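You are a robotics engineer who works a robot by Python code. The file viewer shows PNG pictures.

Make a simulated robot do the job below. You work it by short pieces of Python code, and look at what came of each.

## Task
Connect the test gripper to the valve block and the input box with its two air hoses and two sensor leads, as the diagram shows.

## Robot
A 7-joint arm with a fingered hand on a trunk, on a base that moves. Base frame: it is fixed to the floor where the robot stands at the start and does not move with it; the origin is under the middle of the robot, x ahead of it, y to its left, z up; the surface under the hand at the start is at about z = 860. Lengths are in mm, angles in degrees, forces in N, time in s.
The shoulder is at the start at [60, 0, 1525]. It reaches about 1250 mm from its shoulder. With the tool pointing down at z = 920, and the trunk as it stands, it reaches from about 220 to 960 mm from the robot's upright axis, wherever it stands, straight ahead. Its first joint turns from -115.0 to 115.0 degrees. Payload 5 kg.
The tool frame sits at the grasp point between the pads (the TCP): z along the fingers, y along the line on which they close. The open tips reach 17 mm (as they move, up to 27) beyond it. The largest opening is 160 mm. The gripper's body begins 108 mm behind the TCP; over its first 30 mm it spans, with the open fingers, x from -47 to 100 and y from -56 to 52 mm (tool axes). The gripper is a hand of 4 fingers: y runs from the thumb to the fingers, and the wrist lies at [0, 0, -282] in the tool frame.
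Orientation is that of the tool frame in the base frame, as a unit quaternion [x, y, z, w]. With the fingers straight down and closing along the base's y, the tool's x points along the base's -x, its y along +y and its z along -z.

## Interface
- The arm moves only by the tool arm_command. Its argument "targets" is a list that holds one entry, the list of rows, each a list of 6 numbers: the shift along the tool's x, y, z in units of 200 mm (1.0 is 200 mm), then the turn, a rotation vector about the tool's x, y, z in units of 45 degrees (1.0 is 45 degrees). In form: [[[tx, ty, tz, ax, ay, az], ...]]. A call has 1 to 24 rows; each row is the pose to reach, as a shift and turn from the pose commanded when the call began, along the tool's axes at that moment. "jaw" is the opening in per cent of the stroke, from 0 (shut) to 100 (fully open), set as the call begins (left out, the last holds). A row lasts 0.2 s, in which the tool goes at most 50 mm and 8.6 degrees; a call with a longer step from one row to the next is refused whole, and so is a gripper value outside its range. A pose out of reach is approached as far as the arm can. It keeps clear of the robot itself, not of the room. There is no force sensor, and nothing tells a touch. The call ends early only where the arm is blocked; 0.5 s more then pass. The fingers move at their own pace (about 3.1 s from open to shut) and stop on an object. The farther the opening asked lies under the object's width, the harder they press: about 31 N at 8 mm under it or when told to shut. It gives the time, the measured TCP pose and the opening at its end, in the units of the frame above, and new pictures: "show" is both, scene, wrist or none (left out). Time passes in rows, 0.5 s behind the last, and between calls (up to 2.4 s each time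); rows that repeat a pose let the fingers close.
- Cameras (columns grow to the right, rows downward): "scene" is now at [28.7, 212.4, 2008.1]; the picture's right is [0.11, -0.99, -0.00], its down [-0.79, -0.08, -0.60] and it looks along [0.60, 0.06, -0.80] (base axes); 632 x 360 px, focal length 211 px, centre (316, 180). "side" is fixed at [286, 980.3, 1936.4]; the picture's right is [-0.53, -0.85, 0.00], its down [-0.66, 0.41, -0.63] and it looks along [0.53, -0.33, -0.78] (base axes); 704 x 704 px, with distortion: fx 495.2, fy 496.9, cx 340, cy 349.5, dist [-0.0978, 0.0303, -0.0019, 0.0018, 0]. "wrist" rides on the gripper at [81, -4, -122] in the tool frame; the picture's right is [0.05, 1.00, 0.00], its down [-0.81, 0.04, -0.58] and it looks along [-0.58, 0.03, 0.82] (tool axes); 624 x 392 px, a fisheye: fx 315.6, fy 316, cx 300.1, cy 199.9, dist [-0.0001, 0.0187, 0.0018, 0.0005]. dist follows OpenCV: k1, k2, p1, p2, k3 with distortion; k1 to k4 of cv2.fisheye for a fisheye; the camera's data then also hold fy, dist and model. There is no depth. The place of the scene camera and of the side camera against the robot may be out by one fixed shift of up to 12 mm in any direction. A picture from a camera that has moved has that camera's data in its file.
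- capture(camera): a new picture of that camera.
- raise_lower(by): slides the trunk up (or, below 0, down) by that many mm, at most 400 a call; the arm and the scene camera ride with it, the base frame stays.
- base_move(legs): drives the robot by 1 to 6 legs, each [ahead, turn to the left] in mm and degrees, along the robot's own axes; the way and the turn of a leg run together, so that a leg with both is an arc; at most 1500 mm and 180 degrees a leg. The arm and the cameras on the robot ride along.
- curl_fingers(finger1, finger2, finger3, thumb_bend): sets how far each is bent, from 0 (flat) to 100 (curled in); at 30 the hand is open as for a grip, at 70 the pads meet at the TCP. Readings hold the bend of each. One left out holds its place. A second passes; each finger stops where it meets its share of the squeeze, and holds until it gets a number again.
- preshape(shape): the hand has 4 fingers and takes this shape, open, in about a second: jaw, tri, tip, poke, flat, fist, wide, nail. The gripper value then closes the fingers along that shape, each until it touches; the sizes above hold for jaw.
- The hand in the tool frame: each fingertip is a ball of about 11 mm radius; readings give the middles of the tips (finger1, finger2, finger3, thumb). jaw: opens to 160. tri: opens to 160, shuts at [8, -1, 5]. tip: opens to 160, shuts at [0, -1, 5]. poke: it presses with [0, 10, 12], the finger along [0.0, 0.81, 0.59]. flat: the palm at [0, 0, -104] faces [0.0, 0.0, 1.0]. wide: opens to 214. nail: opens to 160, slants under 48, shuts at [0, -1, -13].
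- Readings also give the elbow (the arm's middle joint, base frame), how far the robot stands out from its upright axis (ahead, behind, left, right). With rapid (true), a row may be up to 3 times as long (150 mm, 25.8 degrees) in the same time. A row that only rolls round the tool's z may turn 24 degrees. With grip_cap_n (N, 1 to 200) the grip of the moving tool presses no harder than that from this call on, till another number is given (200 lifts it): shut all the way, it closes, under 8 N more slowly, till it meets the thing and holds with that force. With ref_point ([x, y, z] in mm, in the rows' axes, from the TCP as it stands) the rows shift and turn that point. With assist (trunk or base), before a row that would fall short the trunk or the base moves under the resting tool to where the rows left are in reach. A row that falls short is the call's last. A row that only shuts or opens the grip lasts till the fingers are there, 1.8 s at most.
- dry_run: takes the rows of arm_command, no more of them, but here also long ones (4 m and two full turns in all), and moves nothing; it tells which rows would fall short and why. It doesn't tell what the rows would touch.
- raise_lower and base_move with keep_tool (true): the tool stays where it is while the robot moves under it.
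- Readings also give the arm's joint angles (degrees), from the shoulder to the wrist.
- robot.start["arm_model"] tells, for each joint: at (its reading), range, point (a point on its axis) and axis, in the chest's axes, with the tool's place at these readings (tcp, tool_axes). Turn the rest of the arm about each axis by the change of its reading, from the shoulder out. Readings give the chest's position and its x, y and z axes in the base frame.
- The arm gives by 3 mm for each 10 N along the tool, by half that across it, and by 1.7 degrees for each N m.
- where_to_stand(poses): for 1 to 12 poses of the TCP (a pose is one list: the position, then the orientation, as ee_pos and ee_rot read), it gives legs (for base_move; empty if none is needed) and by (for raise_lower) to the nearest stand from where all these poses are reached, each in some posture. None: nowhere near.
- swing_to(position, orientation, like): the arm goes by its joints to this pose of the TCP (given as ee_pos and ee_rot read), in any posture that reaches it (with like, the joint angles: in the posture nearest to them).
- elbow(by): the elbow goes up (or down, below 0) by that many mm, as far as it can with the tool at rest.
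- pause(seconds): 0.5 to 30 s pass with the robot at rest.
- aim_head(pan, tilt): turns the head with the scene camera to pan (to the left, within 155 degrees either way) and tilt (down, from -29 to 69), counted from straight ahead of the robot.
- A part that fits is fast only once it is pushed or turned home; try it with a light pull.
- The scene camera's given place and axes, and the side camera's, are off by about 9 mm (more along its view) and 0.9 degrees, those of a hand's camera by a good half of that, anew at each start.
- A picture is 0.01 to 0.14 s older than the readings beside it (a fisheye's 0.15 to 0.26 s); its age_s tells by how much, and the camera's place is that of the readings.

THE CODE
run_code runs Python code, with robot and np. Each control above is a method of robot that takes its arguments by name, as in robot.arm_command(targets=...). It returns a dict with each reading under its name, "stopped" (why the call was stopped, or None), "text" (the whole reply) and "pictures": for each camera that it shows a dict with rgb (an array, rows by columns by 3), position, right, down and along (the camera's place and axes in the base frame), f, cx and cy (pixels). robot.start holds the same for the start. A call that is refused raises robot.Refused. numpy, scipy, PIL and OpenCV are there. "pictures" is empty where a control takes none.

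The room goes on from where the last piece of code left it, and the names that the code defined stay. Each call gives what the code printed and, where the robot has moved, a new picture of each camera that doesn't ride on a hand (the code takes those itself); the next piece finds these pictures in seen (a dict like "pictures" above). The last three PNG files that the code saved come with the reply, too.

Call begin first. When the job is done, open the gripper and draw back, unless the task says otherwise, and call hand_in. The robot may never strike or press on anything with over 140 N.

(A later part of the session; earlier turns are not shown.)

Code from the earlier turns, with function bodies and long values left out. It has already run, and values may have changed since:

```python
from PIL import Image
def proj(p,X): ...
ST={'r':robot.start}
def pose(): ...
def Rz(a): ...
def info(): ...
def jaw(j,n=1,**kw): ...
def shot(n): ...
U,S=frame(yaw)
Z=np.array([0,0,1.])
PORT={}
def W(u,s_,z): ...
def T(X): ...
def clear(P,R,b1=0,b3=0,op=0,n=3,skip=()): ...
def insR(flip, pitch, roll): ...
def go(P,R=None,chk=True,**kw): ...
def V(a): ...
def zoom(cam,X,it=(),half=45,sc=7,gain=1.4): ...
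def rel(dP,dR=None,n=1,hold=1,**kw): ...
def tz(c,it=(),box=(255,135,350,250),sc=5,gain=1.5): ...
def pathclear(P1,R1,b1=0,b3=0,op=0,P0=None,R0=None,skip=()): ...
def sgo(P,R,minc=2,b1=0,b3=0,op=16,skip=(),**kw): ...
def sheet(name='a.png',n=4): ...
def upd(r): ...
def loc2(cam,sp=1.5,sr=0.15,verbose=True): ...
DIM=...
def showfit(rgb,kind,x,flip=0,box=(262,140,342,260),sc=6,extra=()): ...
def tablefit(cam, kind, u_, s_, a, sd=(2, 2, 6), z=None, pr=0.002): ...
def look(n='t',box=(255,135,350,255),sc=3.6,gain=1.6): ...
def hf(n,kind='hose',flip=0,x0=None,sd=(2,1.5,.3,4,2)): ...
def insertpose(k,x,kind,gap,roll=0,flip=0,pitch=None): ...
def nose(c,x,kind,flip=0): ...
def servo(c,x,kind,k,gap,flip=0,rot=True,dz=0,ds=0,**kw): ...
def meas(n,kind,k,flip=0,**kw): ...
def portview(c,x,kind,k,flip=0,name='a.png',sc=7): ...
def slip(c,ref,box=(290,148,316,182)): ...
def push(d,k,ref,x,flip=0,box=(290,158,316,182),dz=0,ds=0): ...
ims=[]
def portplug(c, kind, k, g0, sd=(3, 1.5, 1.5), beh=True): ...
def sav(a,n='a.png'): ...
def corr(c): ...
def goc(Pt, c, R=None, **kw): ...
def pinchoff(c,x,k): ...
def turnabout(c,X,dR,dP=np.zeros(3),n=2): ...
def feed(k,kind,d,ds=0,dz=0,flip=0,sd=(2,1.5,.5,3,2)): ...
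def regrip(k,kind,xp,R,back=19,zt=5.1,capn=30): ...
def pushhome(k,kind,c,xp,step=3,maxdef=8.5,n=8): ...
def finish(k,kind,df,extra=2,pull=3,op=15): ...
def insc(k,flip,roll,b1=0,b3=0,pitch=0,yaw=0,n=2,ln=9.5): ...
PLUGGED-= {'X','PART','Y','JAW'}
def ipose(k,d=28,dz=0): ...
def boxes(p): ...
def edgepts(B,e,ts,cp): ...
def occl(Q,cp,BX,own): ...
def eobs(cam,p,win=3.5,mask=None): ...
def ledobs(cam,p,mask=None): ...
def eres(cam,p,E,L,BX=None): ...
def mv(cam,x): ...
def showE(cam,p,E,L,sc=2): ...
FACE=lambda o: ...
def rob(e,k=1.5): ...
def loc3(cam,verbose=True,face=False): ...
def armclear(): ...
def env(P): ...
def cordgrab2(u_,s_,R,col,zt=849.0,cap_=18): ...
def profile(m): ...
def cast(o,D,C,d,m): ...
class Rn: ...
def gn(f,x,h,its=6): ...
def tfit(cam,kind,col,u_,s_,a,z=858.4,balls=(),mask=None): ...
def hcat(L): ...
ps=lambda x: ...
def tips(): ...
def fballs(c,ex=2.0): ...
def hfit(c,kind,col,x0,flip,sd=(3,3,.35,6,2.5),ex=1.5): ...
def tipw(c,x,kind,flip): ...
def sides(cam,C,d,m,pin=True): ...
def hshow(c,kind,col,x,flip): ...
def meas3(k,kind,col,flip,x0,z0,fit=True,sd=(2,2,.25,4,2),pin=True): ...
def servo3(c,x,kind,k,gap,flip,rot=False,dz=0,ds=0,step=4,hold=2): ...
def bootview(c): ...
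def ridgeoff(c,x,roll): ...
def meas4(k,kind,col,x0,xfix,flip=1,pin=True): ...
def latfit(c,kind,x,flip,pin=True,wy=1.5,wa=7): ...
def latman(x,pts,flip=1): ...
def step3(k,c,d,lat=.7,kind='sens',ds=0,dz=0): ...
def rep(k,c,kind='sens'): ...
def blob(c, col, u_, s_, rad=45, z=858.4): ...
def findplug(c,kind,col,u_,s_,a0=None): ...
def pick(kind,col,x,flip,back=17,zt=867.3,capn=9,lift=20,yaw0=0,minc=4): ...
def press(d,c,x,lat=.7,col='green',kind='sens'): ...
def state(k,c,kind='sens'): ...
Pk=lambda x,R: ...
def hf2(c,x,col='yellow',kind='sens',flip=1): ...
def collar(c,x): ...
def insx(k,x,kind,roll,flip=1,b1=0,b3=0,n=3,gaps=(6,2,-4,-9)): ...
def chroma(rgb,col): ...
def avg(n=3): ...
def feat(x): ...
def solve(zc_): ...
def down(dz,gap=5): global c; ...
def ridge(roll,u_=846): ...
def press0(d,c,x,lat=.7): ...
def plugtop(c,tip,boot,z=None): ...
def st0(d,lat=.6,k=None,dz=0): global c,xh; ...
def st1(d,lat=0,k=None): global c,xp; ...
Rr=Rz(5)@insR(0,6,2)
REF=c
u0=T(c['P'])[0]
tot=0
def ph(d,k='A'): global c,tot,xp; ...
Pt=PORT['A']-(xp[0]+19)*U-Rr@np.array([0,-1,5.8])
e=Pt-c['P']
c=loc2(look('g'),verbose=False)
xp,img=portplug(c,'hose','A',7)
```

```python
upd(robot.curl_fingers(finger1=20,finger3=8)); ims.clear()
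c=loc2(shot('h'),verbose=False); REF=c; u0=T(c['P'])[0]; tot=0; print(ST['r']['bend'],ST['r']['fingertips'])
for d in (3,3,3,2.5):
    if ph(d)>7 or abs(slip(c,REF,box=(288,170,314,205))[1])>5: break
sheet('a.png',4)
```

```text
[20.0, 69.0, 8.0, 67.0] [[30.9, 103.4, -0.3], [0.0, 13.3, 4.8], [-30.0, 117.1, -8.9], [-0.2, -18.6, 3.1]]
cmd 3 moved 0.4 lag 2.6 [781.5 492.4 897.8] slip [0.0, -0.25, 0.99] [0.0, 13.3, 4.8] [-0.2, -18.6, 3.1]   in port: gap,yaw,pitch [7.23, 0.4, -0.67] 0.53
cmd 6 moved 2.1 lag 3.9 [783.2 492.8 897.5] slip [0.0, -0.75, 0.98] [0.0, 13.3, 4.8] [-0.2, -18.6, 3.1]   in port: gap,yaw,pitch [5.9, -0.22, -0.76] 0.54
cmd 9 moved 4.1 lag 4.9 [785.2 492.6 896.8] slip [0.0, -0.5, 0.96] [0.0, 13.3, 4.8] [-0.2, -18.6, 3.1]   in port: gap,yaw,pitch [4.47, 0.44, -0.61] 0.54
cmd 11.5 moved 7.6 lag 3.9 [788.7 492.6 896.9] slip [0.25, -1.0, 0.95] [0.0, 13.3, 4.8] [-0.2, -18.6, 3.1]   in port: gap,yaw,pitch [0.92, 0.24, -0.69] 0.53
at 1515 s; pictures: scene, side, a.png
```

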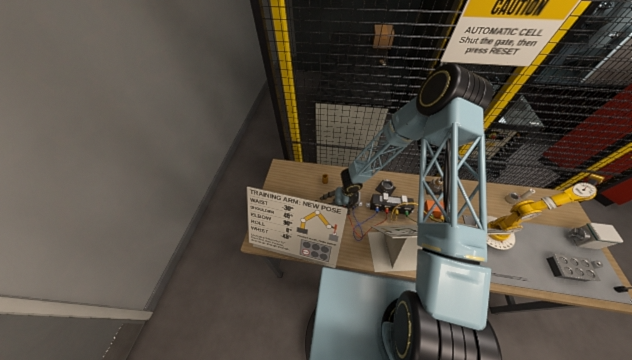

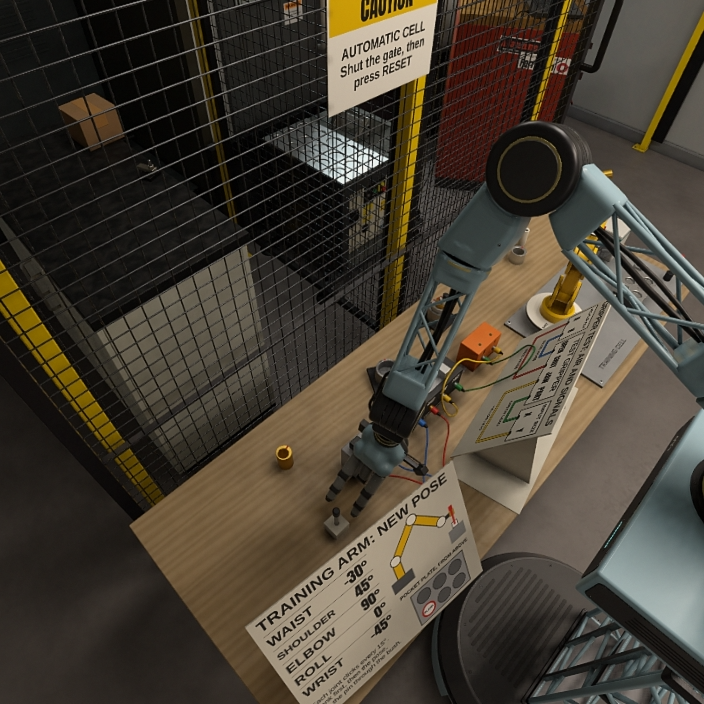

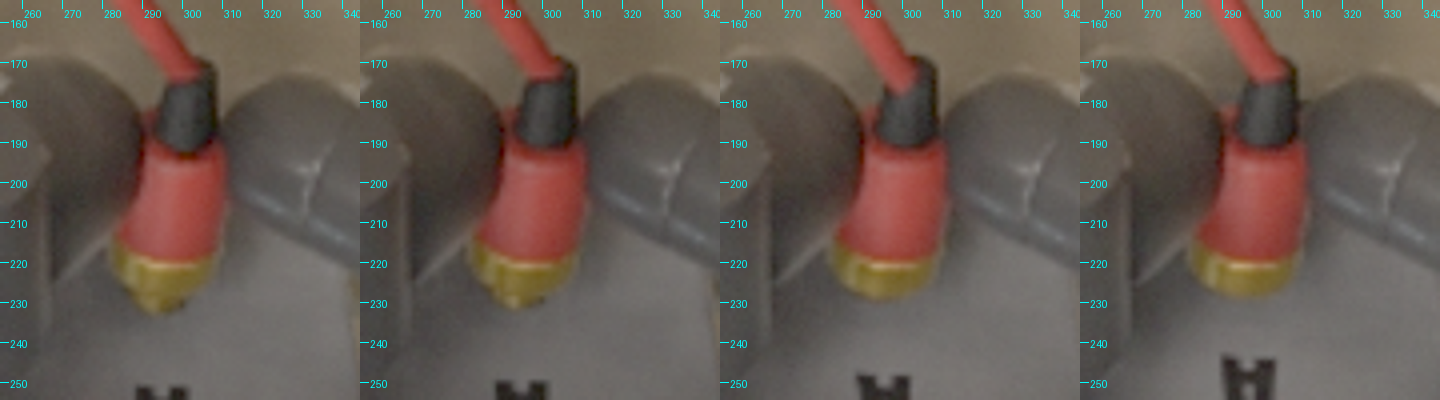

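```python
ims.clear()
for d in (2.5,2.5,1.5):
    if ph(d)>9: break
lag=tot-(T(c['P'])[0]-u0)
ph(-lag/2); ph(-lag/2); print('pull'); ph(-3); ph(-1)
sheet('a.png',4)
```

```text
cmd 14.0 moved 7.5 lag 6.5 [788.6 492.6 897.3] slip [0.25, -1.5, 0.95] [0.0, 13.3, 4.8] [-0.2, -18.6, 3.1]   in port: gap,yaw,pitch [0.81, 0.1, -0.63] 0.51
cmd 16.5 moved 7.9 lag 8.6 [789.  492.7 897.2] slip [0.25, -1.75, 0.95] [0.0, 13.3, 4.8] [-0.2, -18.6, 3.1]   in port: gap,yaw,pitch [0.71, 0.03, -0.59] 0.52
cmd 18.0 moved 8.1 lag 9.9 [789.2 492.8 897.1] slip [0.5, -2.0, 0.95] [0.0, 13.3, 4.8] [-0.2, -18.6, 3.1]   in port: gap,yaw,pitch [0.74, -0.15, -0.51] 0.5
cmd 13.1 moved 8.1 lag 5.0 [789.2 492.9 896.9] slip [0.5, -1.75, 0.95] [0.1, 12.6, 5.7] [-0.2, -18.6, 3.1]   in port: gap,yaw,pitch [0.75, -0.26, -0.59] 0.53
cmd 8.1 moved 7.4 lag 0.7 [788.5 492.8 897. ] slip [0.5, -1.0, 0.95] [0.6, 12.9, 4.2] [-0.2, -18.6, 3.1]   in port: gap,yaw,pitch [1.06, -0.34, -0.76] 0.51
pull
cmd 5.1 moved 6.8 lag -1.7 [787.9 492.9 897.1] slip [0.25, -0.5, 0.96] [-0.1, 12.8, 5.5] [-0.2, -18.6, 3.1]   in port: gap,yaw,pitch [1.28, -0.29, -0.73] 0.5
cmd 4.1 moved 6.8 lag -2.6 [787.9 492.9 897.2] slip [0.25, -0.25, 0.96] [-0.2, 12.3, 4.9] [-0.2, -18.6, 3.1]   in port: gap,yaw,pitch [1.19, -0.32, -0.84] 0.49
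at 1520 s; pictures: scene, side, a.png
```

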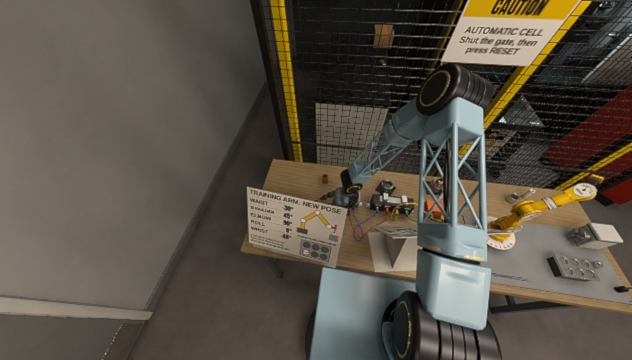

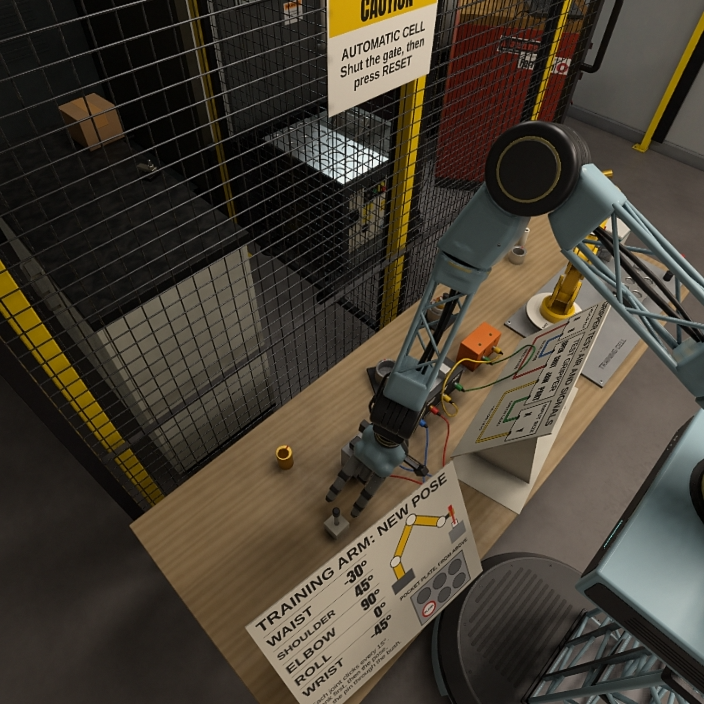

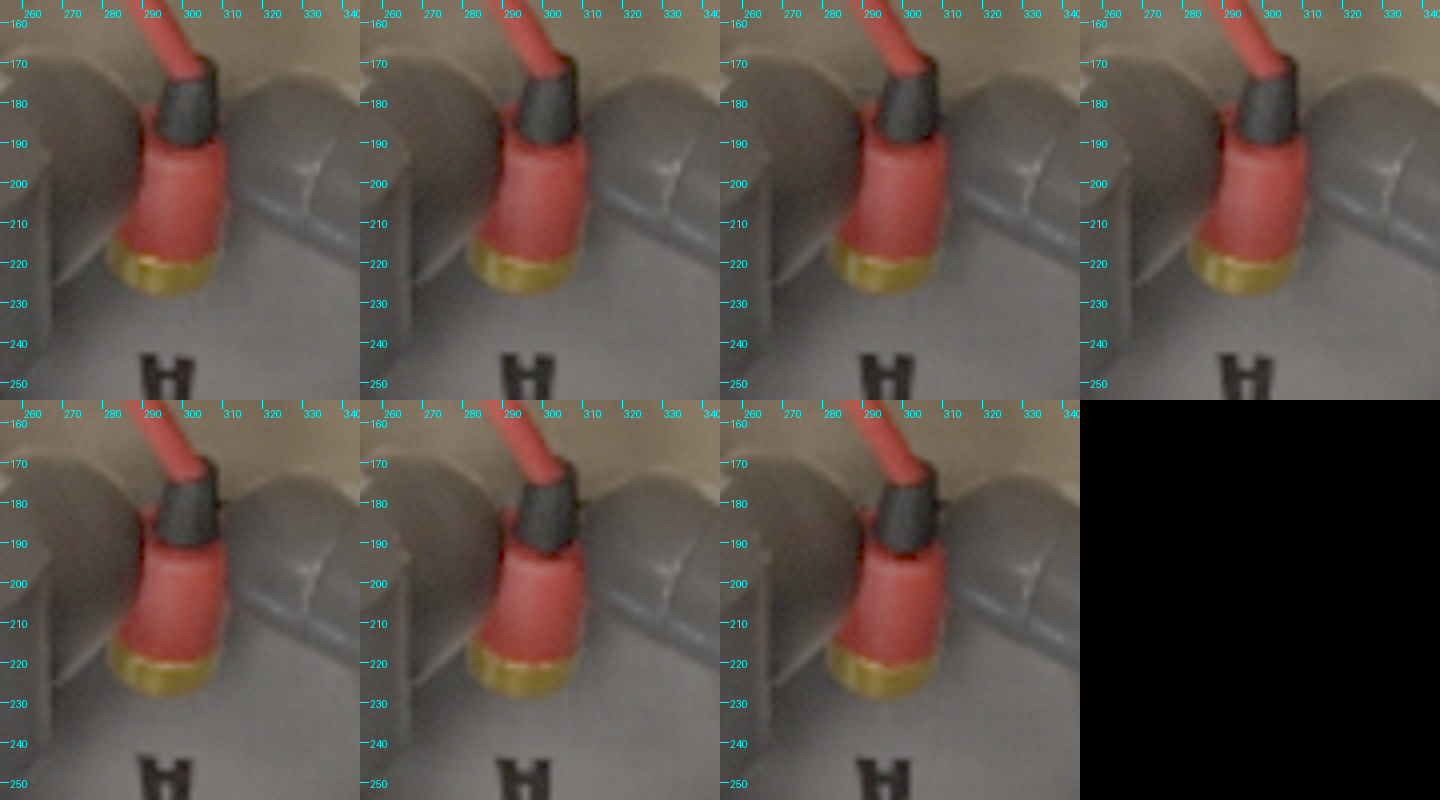

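```python
ims.clear()
ph(6); ph(6.5)
lag=tot-(T(c['P'])[0]-u0)
ph(-(lag-2.5))
upd(robot.curl_fingers(finger2=63,thumb_bend=64)); 
c=loc2(shot('h'),verbose=False); print(ST['r']['bend'],T(c['P'])); xp,img=portplug(c,'hose','A',.7); ims.append(tz(c,box=(255,155,345,255),sc=4,gain=2.2))
sheet('a.png',4); Image.fromarray(c['rgb']).resize((1248,784)).save('b.png')
```

```text
cmd 10.1 moved 7.2 lag 2.9 [788.3 492.9 897.3] slip [0.25, -0.75, 0.96] [-0.2, 12.3, 4.9] [-0.2, -18.6, 3.1]   in port: gap,yaw,pitch [0.96, -0.29, -0.73] 0.53
cmd 16.6 moved 8.2 lag 8.4 [789.3 492.9 897.1] slip [0.25, -2.0, 0.94] [-0.2, 12.3, 4.9] [-0.2, -18.6, 3.1]   in port: gap,yaw,pitch [0.72, -0.16, -0.93] 0.51
cmd 10.7 moved 7.6 lag 3.1 [788.6 492.8 897.2] slip [0.25, -1.5, 0.95] [-0.2, 12.3, 4.9] [-0.2, -18.6, 3.1]   in port: gap,yaw,pitch [0.91, -0.32, -0.74] 0.51
[20.0, 63.0, 8.0, 64.0] [792.2 493.5 898.2]
   in port: gap,yaw,pitch [1.13, -0.14, -0.92] 0.57
at 1524 s; pictures: scene, side, a.png, b.png
```

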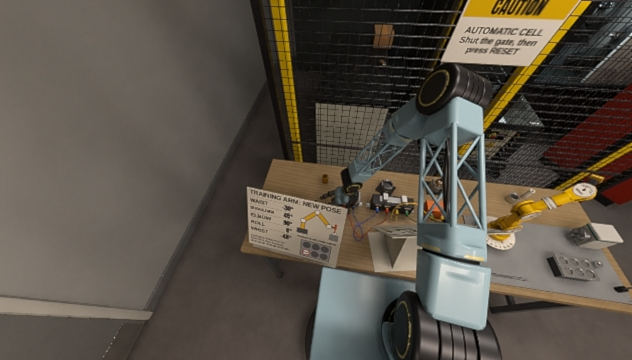

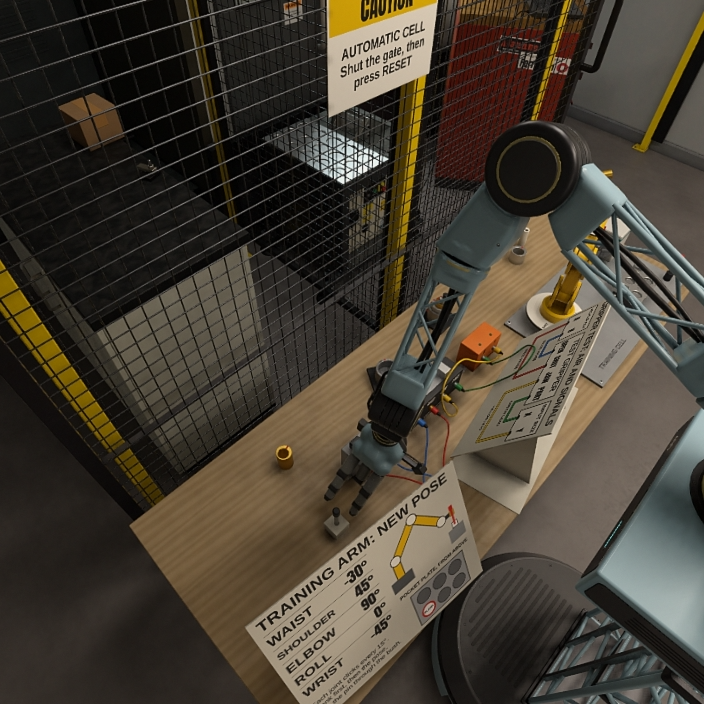

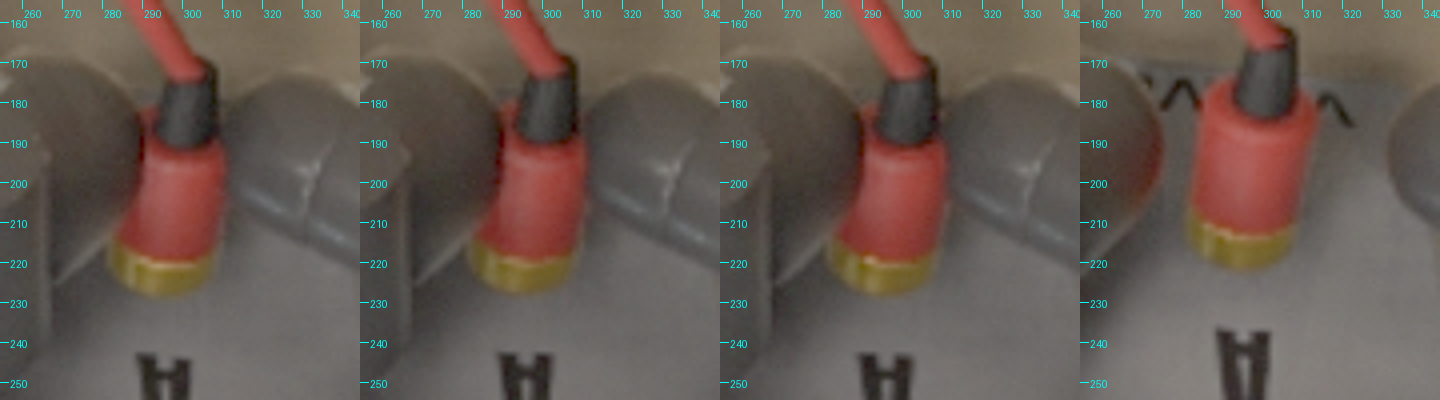

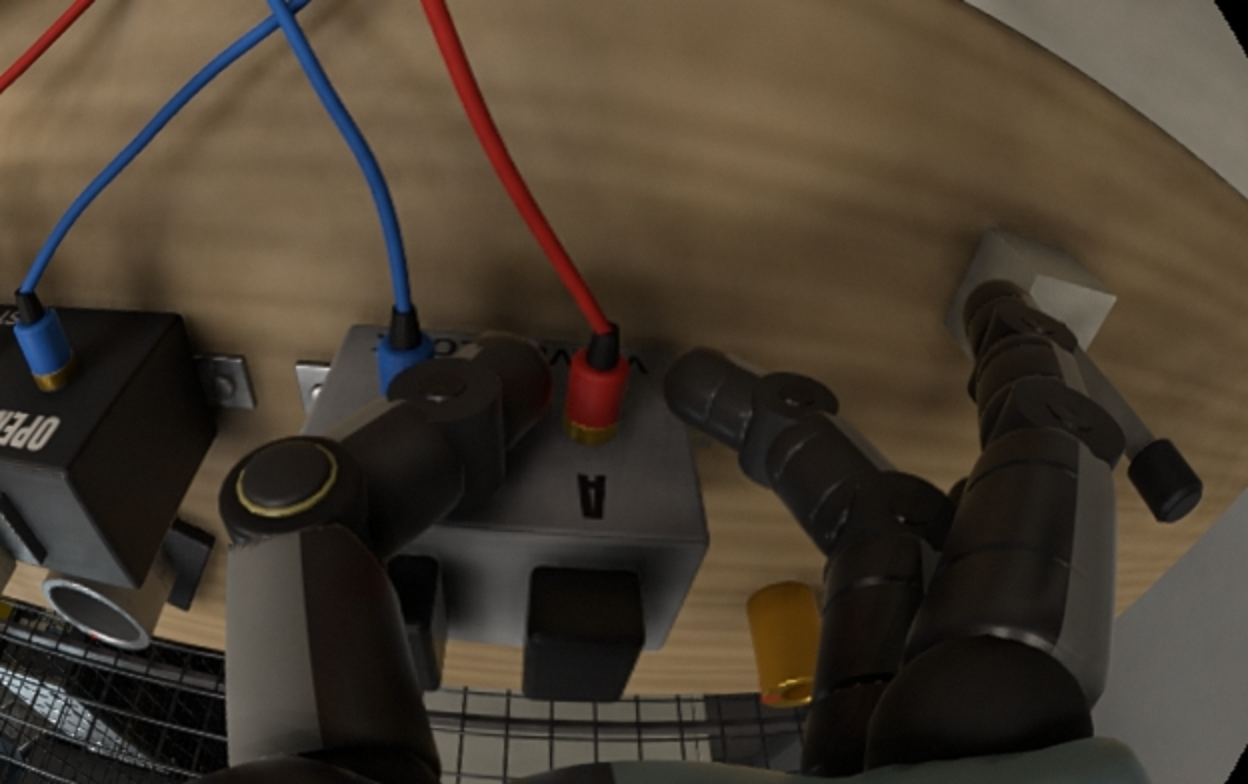

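```python
P,R=pose()
print(pathclear(P+70*Z-6*U,R,20,8,10))
go(P+70*Z-6*U,R,step=8,hold=0)
PLUGGED.append('A') if isinstance(PLUGGED,list) else PLUGGED.add('A') if isinstance(PLUGGED,set) else print(PLUGGED)
print(PLUGGED)
sgo(W(790,480,1010),V(0),b1=20,b3=8,op=10,step=25,hold=1); print(info() if callable(info) else '')
```

```text
(1.8, 'plugB', 'th', np.float64(0.0))
{'PART', 'X', 'JAW', 'OPEN', 'B', 'A', 'SHUT', 'Y'}
pos [665.4, 640.7, 1009.8] rot [-0.112, 0.994, 0.002, -0.002] w 116.3 J [12.7, 53.4, 36.1, 119.0, -66.2, 31.0, -16.9] elbow [608.0, 391.9, 1679.6] base [130.1, 354.5, 12.2] chest [128.5, 355.6, 1409.3]
None
at 1527 s; pictures: scene, side
```

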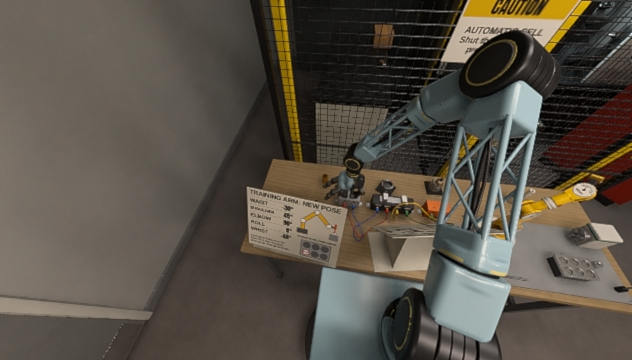

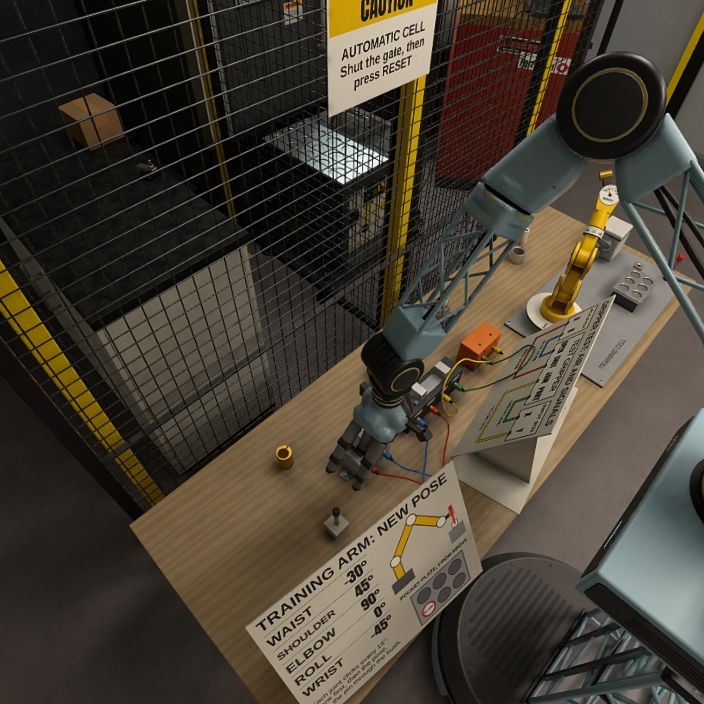

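```python
jaw(25,3); print(ST['r']['bend'],ST['r']['fingertips'])
upd(robot.curl_fingers(finger1=30,finger3=30))
P=W(806,490,1010)
print(pathclear(P,V(-90),30,30,40))
sgo(P,V(-90),b1=30,b3=30,op=40,step=25,hold=1); info(); print(armclear())
sgo(W(806,490,985),V(-90),b1=30,b3=30,op=40,step=15,hold=1)
c=shot('v'); Image.fromarray(c['rgb']).resize((1248,784)).save('a.png')
```

```text
[2.0, 60.0, 2.0, 60.0] [[30.2, 125.2, -15.4], [0.0, 29.1, 5.7], [-29.5, 123.4, -14.7], [0.5, -33.8, 4.3]]
(37.6, 'sol', 'f2', np.float64(0.6))
pos [680.3, 654.1, 1010.4] rot [0.627, 0.779, 0.001, 0.0] w 112.4 J [-2.2, 48.5, 18.8, 116.4, -41.1, 21.6, 53.9] elbow [574.2, 482.6, 1705.9] base [130.1, 354.5, 12.2] chest [128.8, 355.1, 1409.0]
[(138.0, 'rib2'), (142.0, 'sign2')]
at 1533 s; pictures: scene, side, a.png
```

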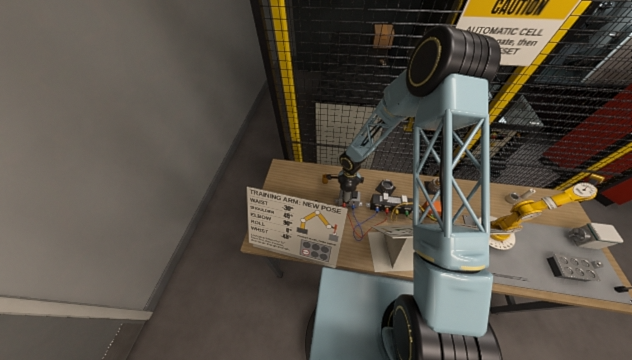

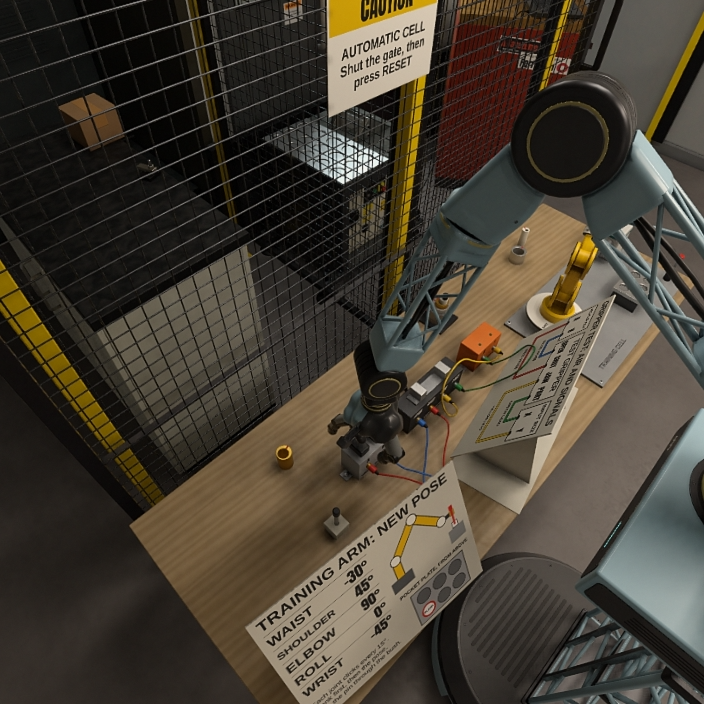

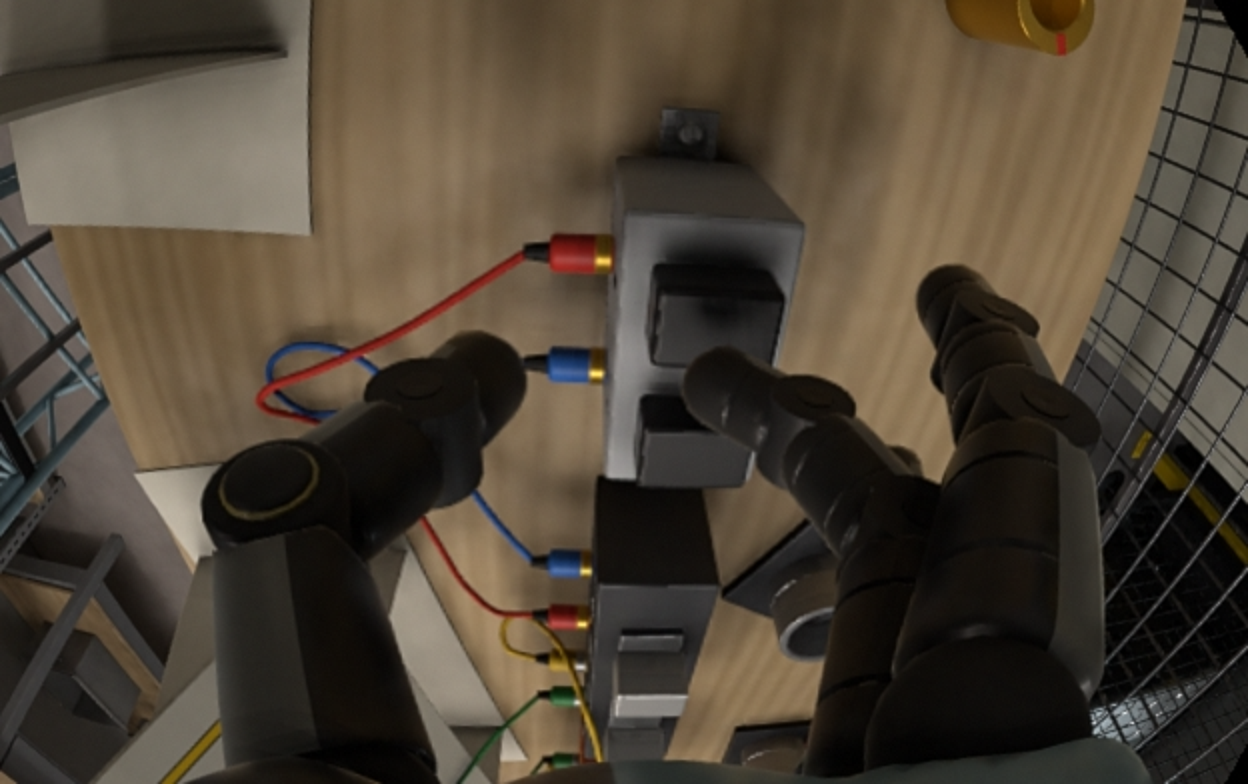

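```python
def gaps(s,keys,u=813.5,z=985):
    sgo(W(u,s,z),V(-90),b1=30,b3=30,op=40,step=25,hold=1)
    c=avg(3); print(T(c['position']) if 'position' in c else c.keys()); out=[]
    try: c=loc2(c)
    except Exception as e_: print('noloc',e_)
    for k in keys:
        kind='hose' if k in('A','B','OPEN','SHUT') else [q for q in DIM if q!='hose'][0]
        print(k,end=''); x,img=portplug(c,kind,k,.6); out.append(zoom(c,PORT[k]-10*U,half=25,sc=10,gain=1.5))
    return c,out
c,o1=gaps(470,['A','B'])
c,o2=gaps(295,['OPEN','SHUT'],z=995)
Image.fromarray(np.vstack([np.hstack(o1),np.hstack(o2)])).save('a.png')
```

```text
[ 807.1  557.4 1117.9]
loc2: few 1
A   in port: gap,yaw,pitch [-0.43, 4.63, -0.6] 0.62
B   in port: gap,yaw,pitch [-0.09, 3.6, -1.71] 0.65
[ 806.4  383.9 1127.1]
loc2: few 0
OPEN   in port: gap,yaw,pitch [0.27, 0.87, -0.09] 0.7
SHUT   in port: gap,yaw,pitch [0.79, 1.06, -0.68] 0.66
at 1536 s; pictures: scene, side, a.png
```

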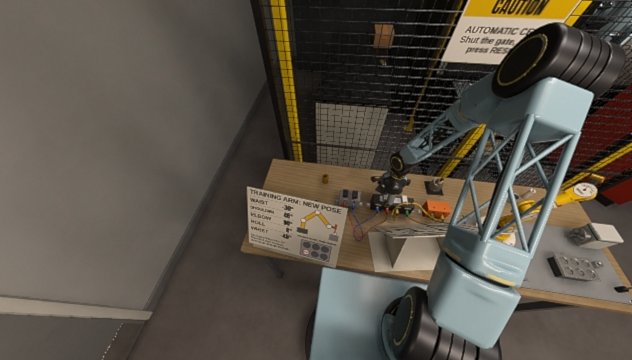

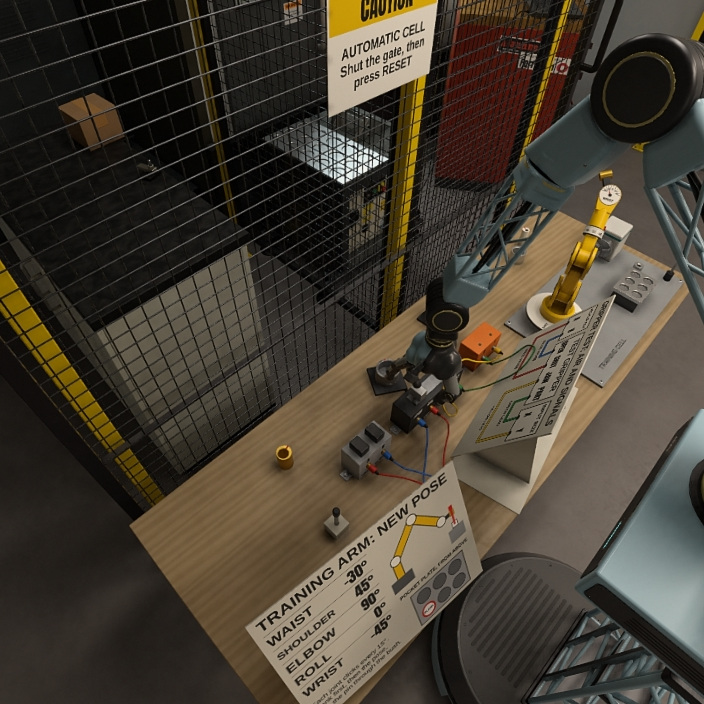

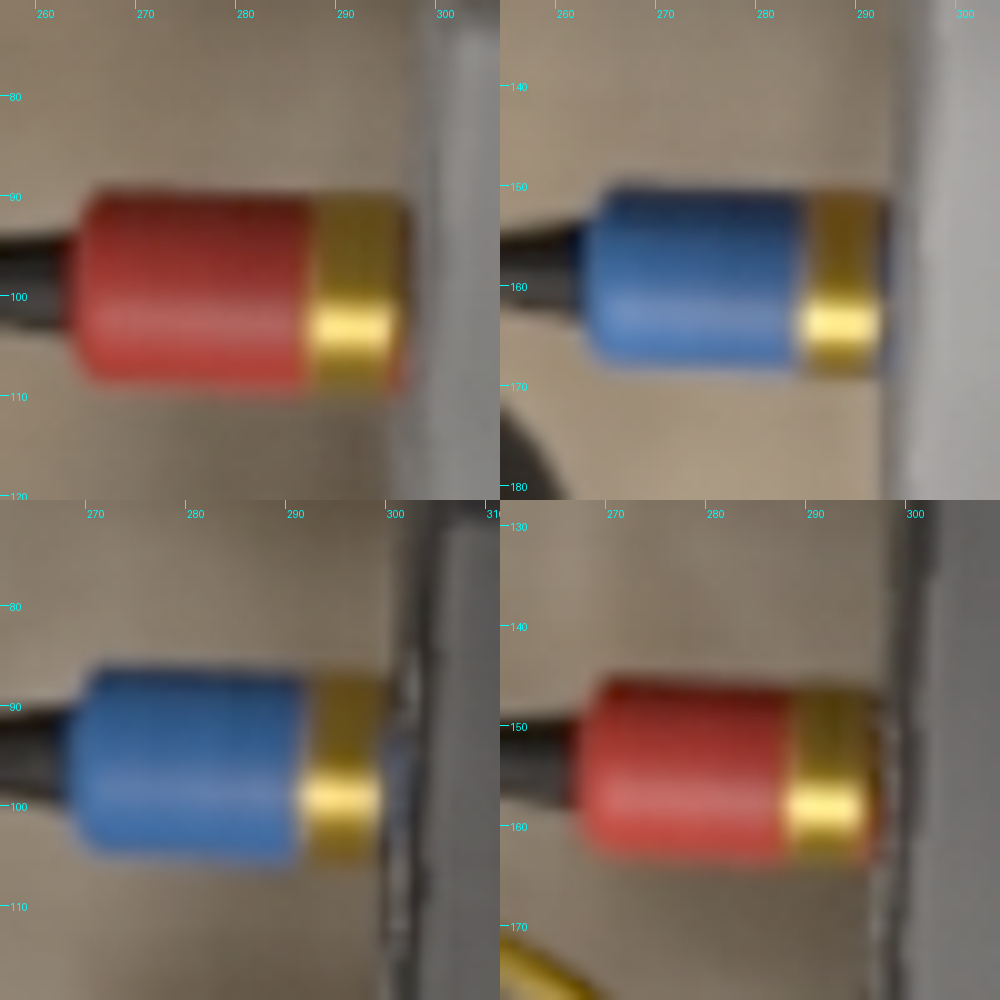

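```python
from scipy.ndimage import map_coordinates
def rect(c,k,du=(-32,10),ds=16,st=.1):
    us=np.arange(du[0],du[1],st); ss=np.arange(-ds,ds,st); UU,SS=np.meshgrid(us,ss)
    X=PORT[k]+UU.reshape(-1,1)*U+SS.reshape(-1,1)*S
    uv=proj(c,X); im=np.stack([map_coordinates(c['rgb'][:,:,j].astype(float),[uv[:,1],uv[:,0]],order=3) for j in range(3)],-1).reshape(len(ss),len(us),3)
    return us,ss,np.clip(im,0,255)
GV={}
for k in ['A','B','OPEN','SHUT']:
    s=T(PORT[k])[1]
    sgo(W(817,s-35,985 if k in 'AB' else 995),V(-90),b1=30,b3=30,op=40,step=25,hold=1)
    c=avg(4); GV[k]=c; print(k,T(c['position']))
out=[rect(GV[k],k)[2] for k in GV]
Image.fromarray(np.clip(np.vstack([np.hstack(out[:2]),np.hstack(out[2:])])*1.4,0,255).astype(np.uint8)).resize((1260,960)).save('a.png')
```

```text
A [ 811.1  545.4 1115.9]
B [ 809.7  495.2 1116.1]
OPEN [ 811.   371.6 1128.1]
SHUT [ 810.8  321.  1126.8]
at 1542 s; pictures: scene, side, a.png
```

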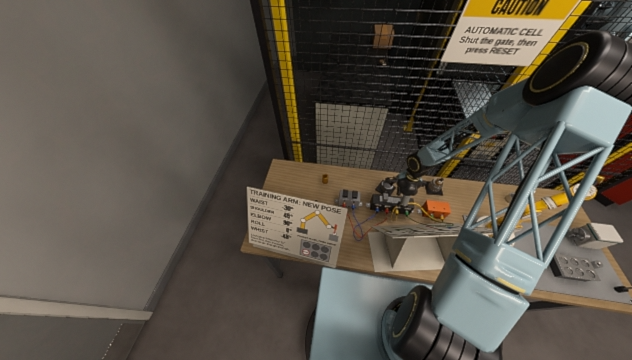

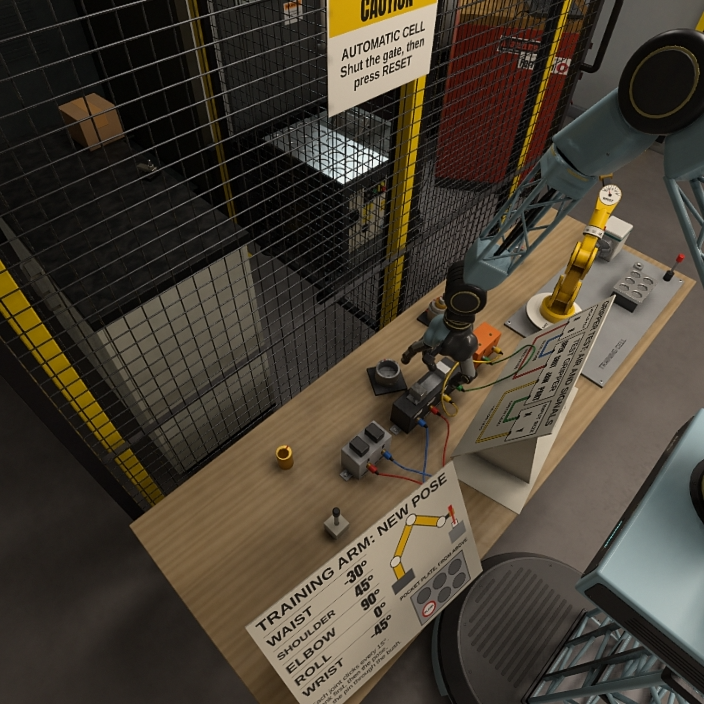

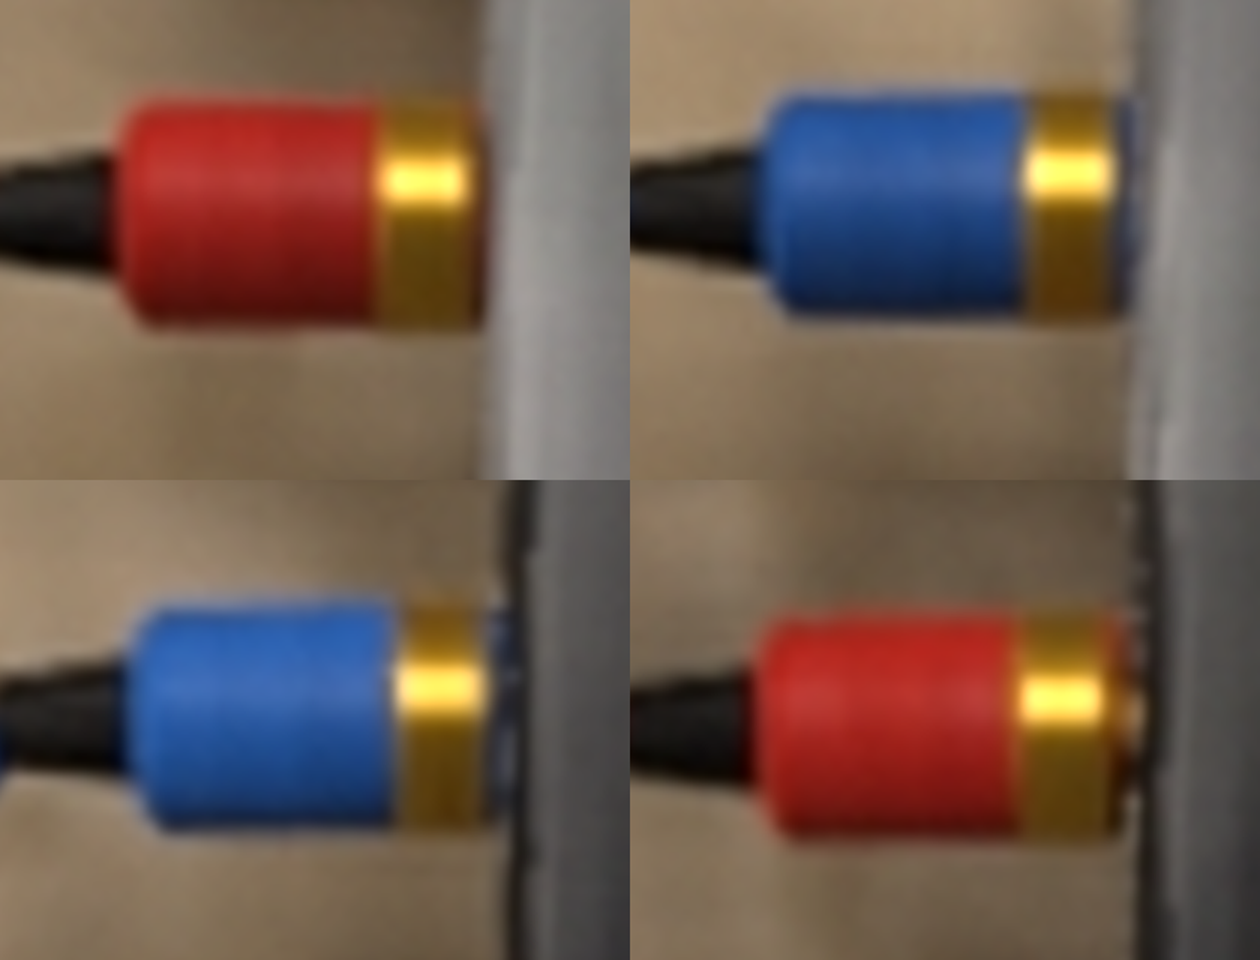

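```python
print(PLUGGED)
for yaw in (-3,0,3):
  for roll in (1,2,3.5,5):
    for pitch in (0,6):
        Rr=Rz(yaw)@insR(0,pitch,roll)
        Pt=PORT['SHUT']-(1+20.5)*U-Rr@np.array([0,-1,6.0])
        print(yaw,roll,pitch,[[(a,b,str(c_)) for a,b,c_ in [q for q in clear(Pt,Rr,b,b,op,n=7,skip=('plugSHUT',))][:4]] for b,op in((0,8),)])
```

```text
{'PART', 'X', 'JAW', 'OPEN', 'B', 'A', 'SHUT', 'Y'}
-3 1 0 [[(0.3, 'plugOPEN', 'f2'), (3.2, 'plugJAW', 'th'), (7.6, 'grip', 'f2'), (10.2, 'valve', 'f3')]]
-3 1 6 [[(0.2, 'plugOPEN', 'f2'), (3.4, 'plugJAW', 'th'), (9.7, 'grip', 'f2'), (10.2, 'valve', 'f3')]]
-3 2 0 [[(1.0, 'plugOPEN', 'f2'), (2.8, 'plugJAW', 'th'), (7.7, 'grip', 'f2'), (10.7, 'valve', 'f3')]]
-3 2 6 [[(0.9, 'plugOPEN', 'f2'), (3.0, 'plugJAW', 'th'), (9.7, 'grip', 'f2'), (10.7, 'valve', 'f3')]]
-3 3.5 0 [[(1.8, 'plugOPEN', 'f2'), (2.2, 'plugJAW', 'th'), (7.7, 'grip', 'f2'), (11.4, 'valve', 'f3')]]
-3 3.5 6 [[(1.7, 'plugOPEN', 'f2'), (2.5, 'plugJAW', 'th'), (9.7, 'grip', 'f2'), (11.5, 'valve', 'f3')]]
-3 5 0 [[(1.4, 'plugJAW', 'th'), (2.6, 'plugOPEN', 'f2'), (7.8, 'grip', 'f2'), (12.2, 'valve', 'f3')]]
-3 5 6 [[(1.8, 'plugJAW', 'th'), (2.5, 'plugOPEN', 'f2'), (9.7, 'grip', 'f2'), (12.4, 'valve', 'f3')]]
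0 1 0 [[(0.4, 'plugOPEN', 'f2'), (3.0, 'plugJAW', 'th'), (7.7, 'grip', 'th'), (8.5, 'valve', 'f3')]]
0 1 6 [[(0.5, 'plugOPEN', 'f2'), (3.1, 'plugJAW', 'th'), (8.6, 'valve', 'f3'), (9.7, 'grip', 'th')]]
0 2 0 [[(1.0, 'plugOPEN', 'f2'), (2.6, 'plugJAW', 'th'), (7.7, 'grip', 'th'), (8.9, 'valve', 'f3')]]
0 2 6 [[(1.1, 'plugOPEN', 'f2'), (2.7, 'plugJAW', 'th'), (9.1, 'valve', 'f3'), (9.7, 'grip', 'th')]]
0 3.5 0 [[(1.8, 'plugOPEN', 'f2'), (1.9, 'plugJAW', 'th'), (7.7, 'grip', 'th'), (9.7, 'valve', 'f3')]]
0 3.5 6 [[(1.9, 'plugOPEN', 'f2'), (2.1, 'plugJAW', 'th'), (9.7, 'grip', 'th'), (9.9, 'valve', 'f3')]]
0 5 0 [[(1.2, 'plugJAW', 'th'), (2.6, 'plugOPEN', 'f2'), (7.6, 'grip', 'th'), (10.5, 'valve', 'f3')]]
0 5 6 [[(1.3, 'plugJAW', 'th'), (2.7, 'plugOPEN', 'f2'), (9.7, 'grip', 'th'), (10.8, 'valve', 'f3')]]
3 1 0 [[(0.7, 'plugOPEN', 'f2'), (2.9, 'plugJAW', 'th'), (5.4, 'grip', 'th'), (7.1, 'valve', 'f3')]]
3 1 6 [[(1.0, 'plugOPEN', 'f2'), (2.9, 'plugJAW', 'th'), (7.3, 'valve', 'f3'), (8.4, 'grip', 'th')]]
3 2 0 [[(1.3, 'plugOPEN', 'f2'), (2.5, 'plugJAW', 'th'), (5.4, 'grip', 'th'), (7.5, 'valve', 'f3')]]
3 2 6 [[(1.6, 'plugOPEN', 'f2'), (2.5, 'plugJAW', 'th'), (7.8, 'valve', 'f3'), (8.4, 'grip', 'th')]]
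3 3.5 0 [[(1.9, 'plugJAW', 'th'), (2.1, 'plugOPEN', 'f2'), (5.3, 'grip', 'th'), (8.3, 'valve', 'f3')]]
3 3.5 6 [[(1.9, 'plugJAW', 'th'), (2.3, 'plugOPEN', 'f2'), (8.4, 'grip', 'th'), (8.6, 'valve', 'f3')]]
3 5 0 [[(1.1, 'plugJAW', 'th'), (2.9, 'plugOPEN', 'f2'), (5.0, 'grip', 'th'), (9.1, 'valve', 'f3')]]
3 5 6 [[(1.1, 'plugJAW', 'th'), (3.1, 'plugOPEN', 'f2'), (8.4, 'grip', 'th'), (9.5, 'valve', 'f3')]]
at 1542 s; pictures: none, as the robot has not moved
```

```python
sgo(W(800,275,1020),V(-90),b1=30,b3=30,op=40,step=25,hold=0)
print(pathclear(W(795,270,1020),V(0),30,30,40))
sgo(W(795,270,1020),V(0),b1=30,b3=30,op=40,step=25,hold=0); print(armclear())
jaw(13,6); upd(robot.curl_fingers(finger1=0,finger3=0)); print(ST['r']['fingertips'],ST['r']['bend'])
Rr=Rz(1)@insR(0,3,3.5)
Pt=PORT['SHUT']-(1+20.5)*U-Rr@np.array([0,-1,6.0])
sgo(Pt+35*Z,Rr,op=8,step=15,hold=1); print(armclear())
c=loc2(shot('g')); print(T(Pt+35*Z-c['P']))
Image.fromarray(c['rgb']).resize((1248,784)).save('a.png')
```

```text
(32.0, 'jaws', 'f2', np.float64(0.41))
[(195.0, 'sign'), (232.0, 'sign2')]
[[30.3, 125.8, -15.6], [-0.7, 22.1, 6.9], [-29.5, 125.9, -17.1], [0.1, -23.6, 4.3]] [0.0, 65.0, 0.0, 65.0]
[(129.0, 'sign'), (179.0, 'jaws')]
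loc2 dP [ 0.4 -1.  -0.6] sd [0.27, 0.19, 0.3] dR [-0.02, 0.1, 0.07] SHUT_lab:0.1 PART_lab:0.2 t1:0.3 t4:0.3
[-0.6  0.2 -0. ]
at 1550 s; pictures: scene, side, a.png
```

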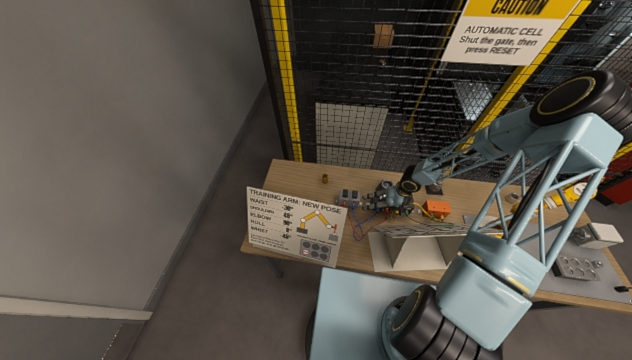

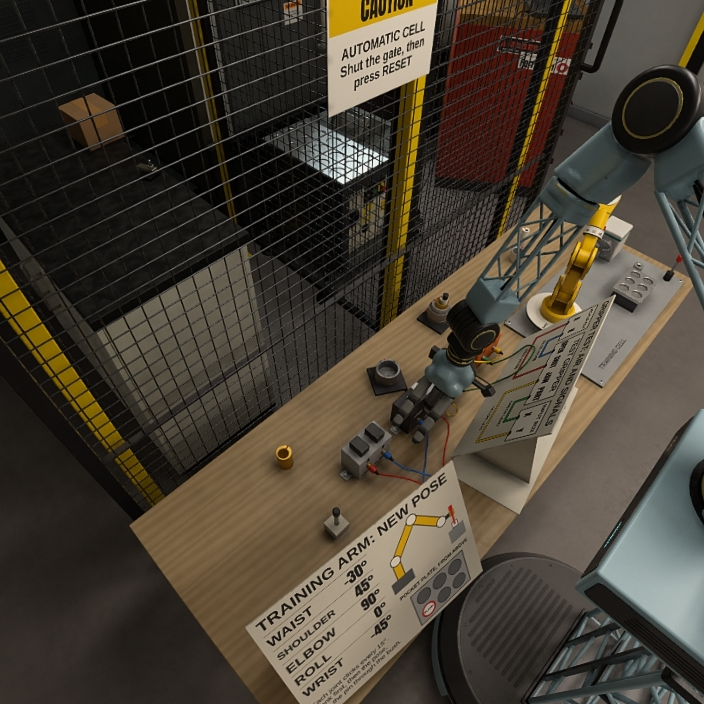

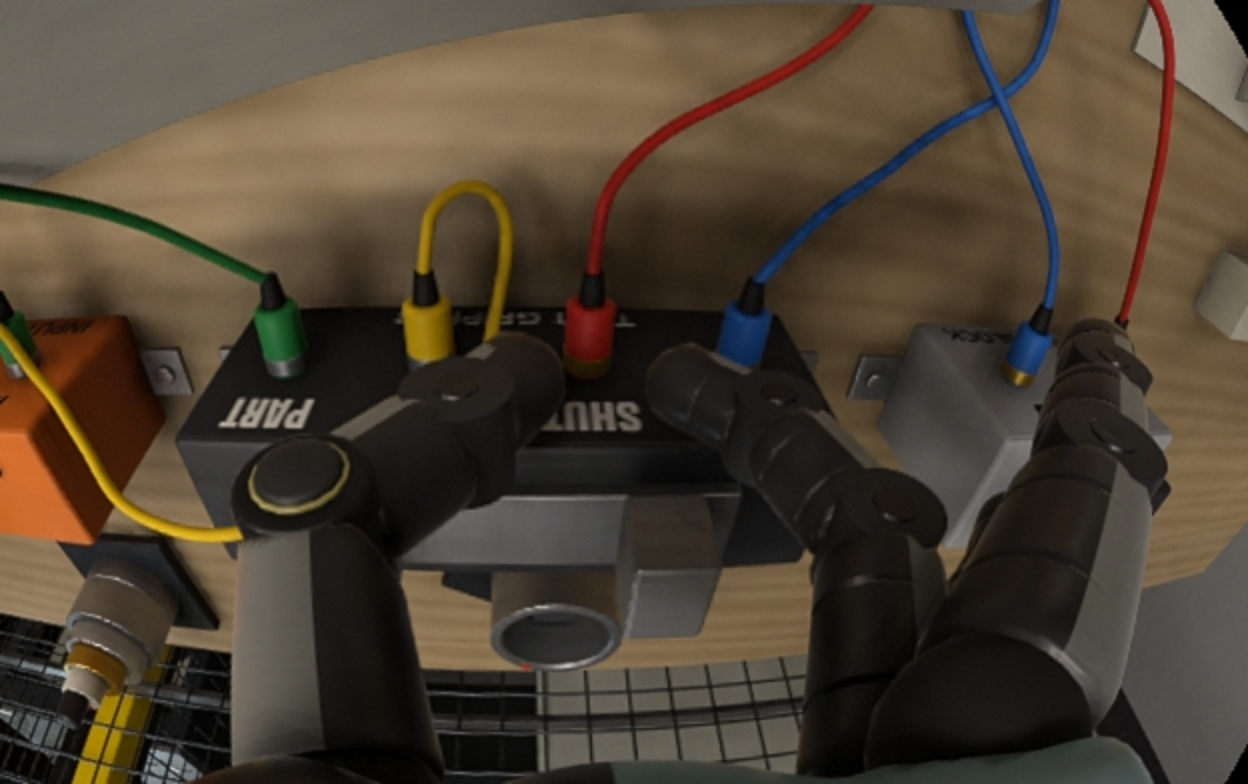

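```python
ims.clear()
rel(Pt+14*Z-c['P'],n=4); c=loc2(look('g',box=(200,120,400,260),sc=3),verbose=False); print(T(Pt+14*Z-c['P']))
rel(Pt-c['P'],n=4); c=loc2(look('g',box=(200,120,400,260),sc=3),verbose=False); print(T(Pt-c['P']))
e=Pt-c['P']
if np.linalg.norm(e)>1: rel(e,n=1); c=loc2(look('g',box=(200,120,400,260),sc=3),verbose=False); print(T(Pt-c['P']))
xp,img=portplug(c,'hose','SHUT',1.); sheet('b.png',2)
Image.fromarray(c['rgb']).resize((1248,784)).save('a.png')
```

```text
g 1551.4 [788.7 267.2 912.1] 138.6 [-0.7, 22.1, 6.9] [0.1, -23.6, 4.3] [0.0, 65.0, 0.0, 65.0]
[ 0.3  0.1 -0.8]
g 1552.5 [789.7 268.8 897.1] 138.6 [-0.7, 22.1, 6.9] [0.1, -23.6, 4.3] [0.0, 65.0, 0.0, 65.0]
[-0.2  0.4 -0.6]
   in port: gap,yaw,pitch [1.66, -0.38, -0.39] 0.57
at 1553 s; pictures: scene, side, b.png, a.png
```

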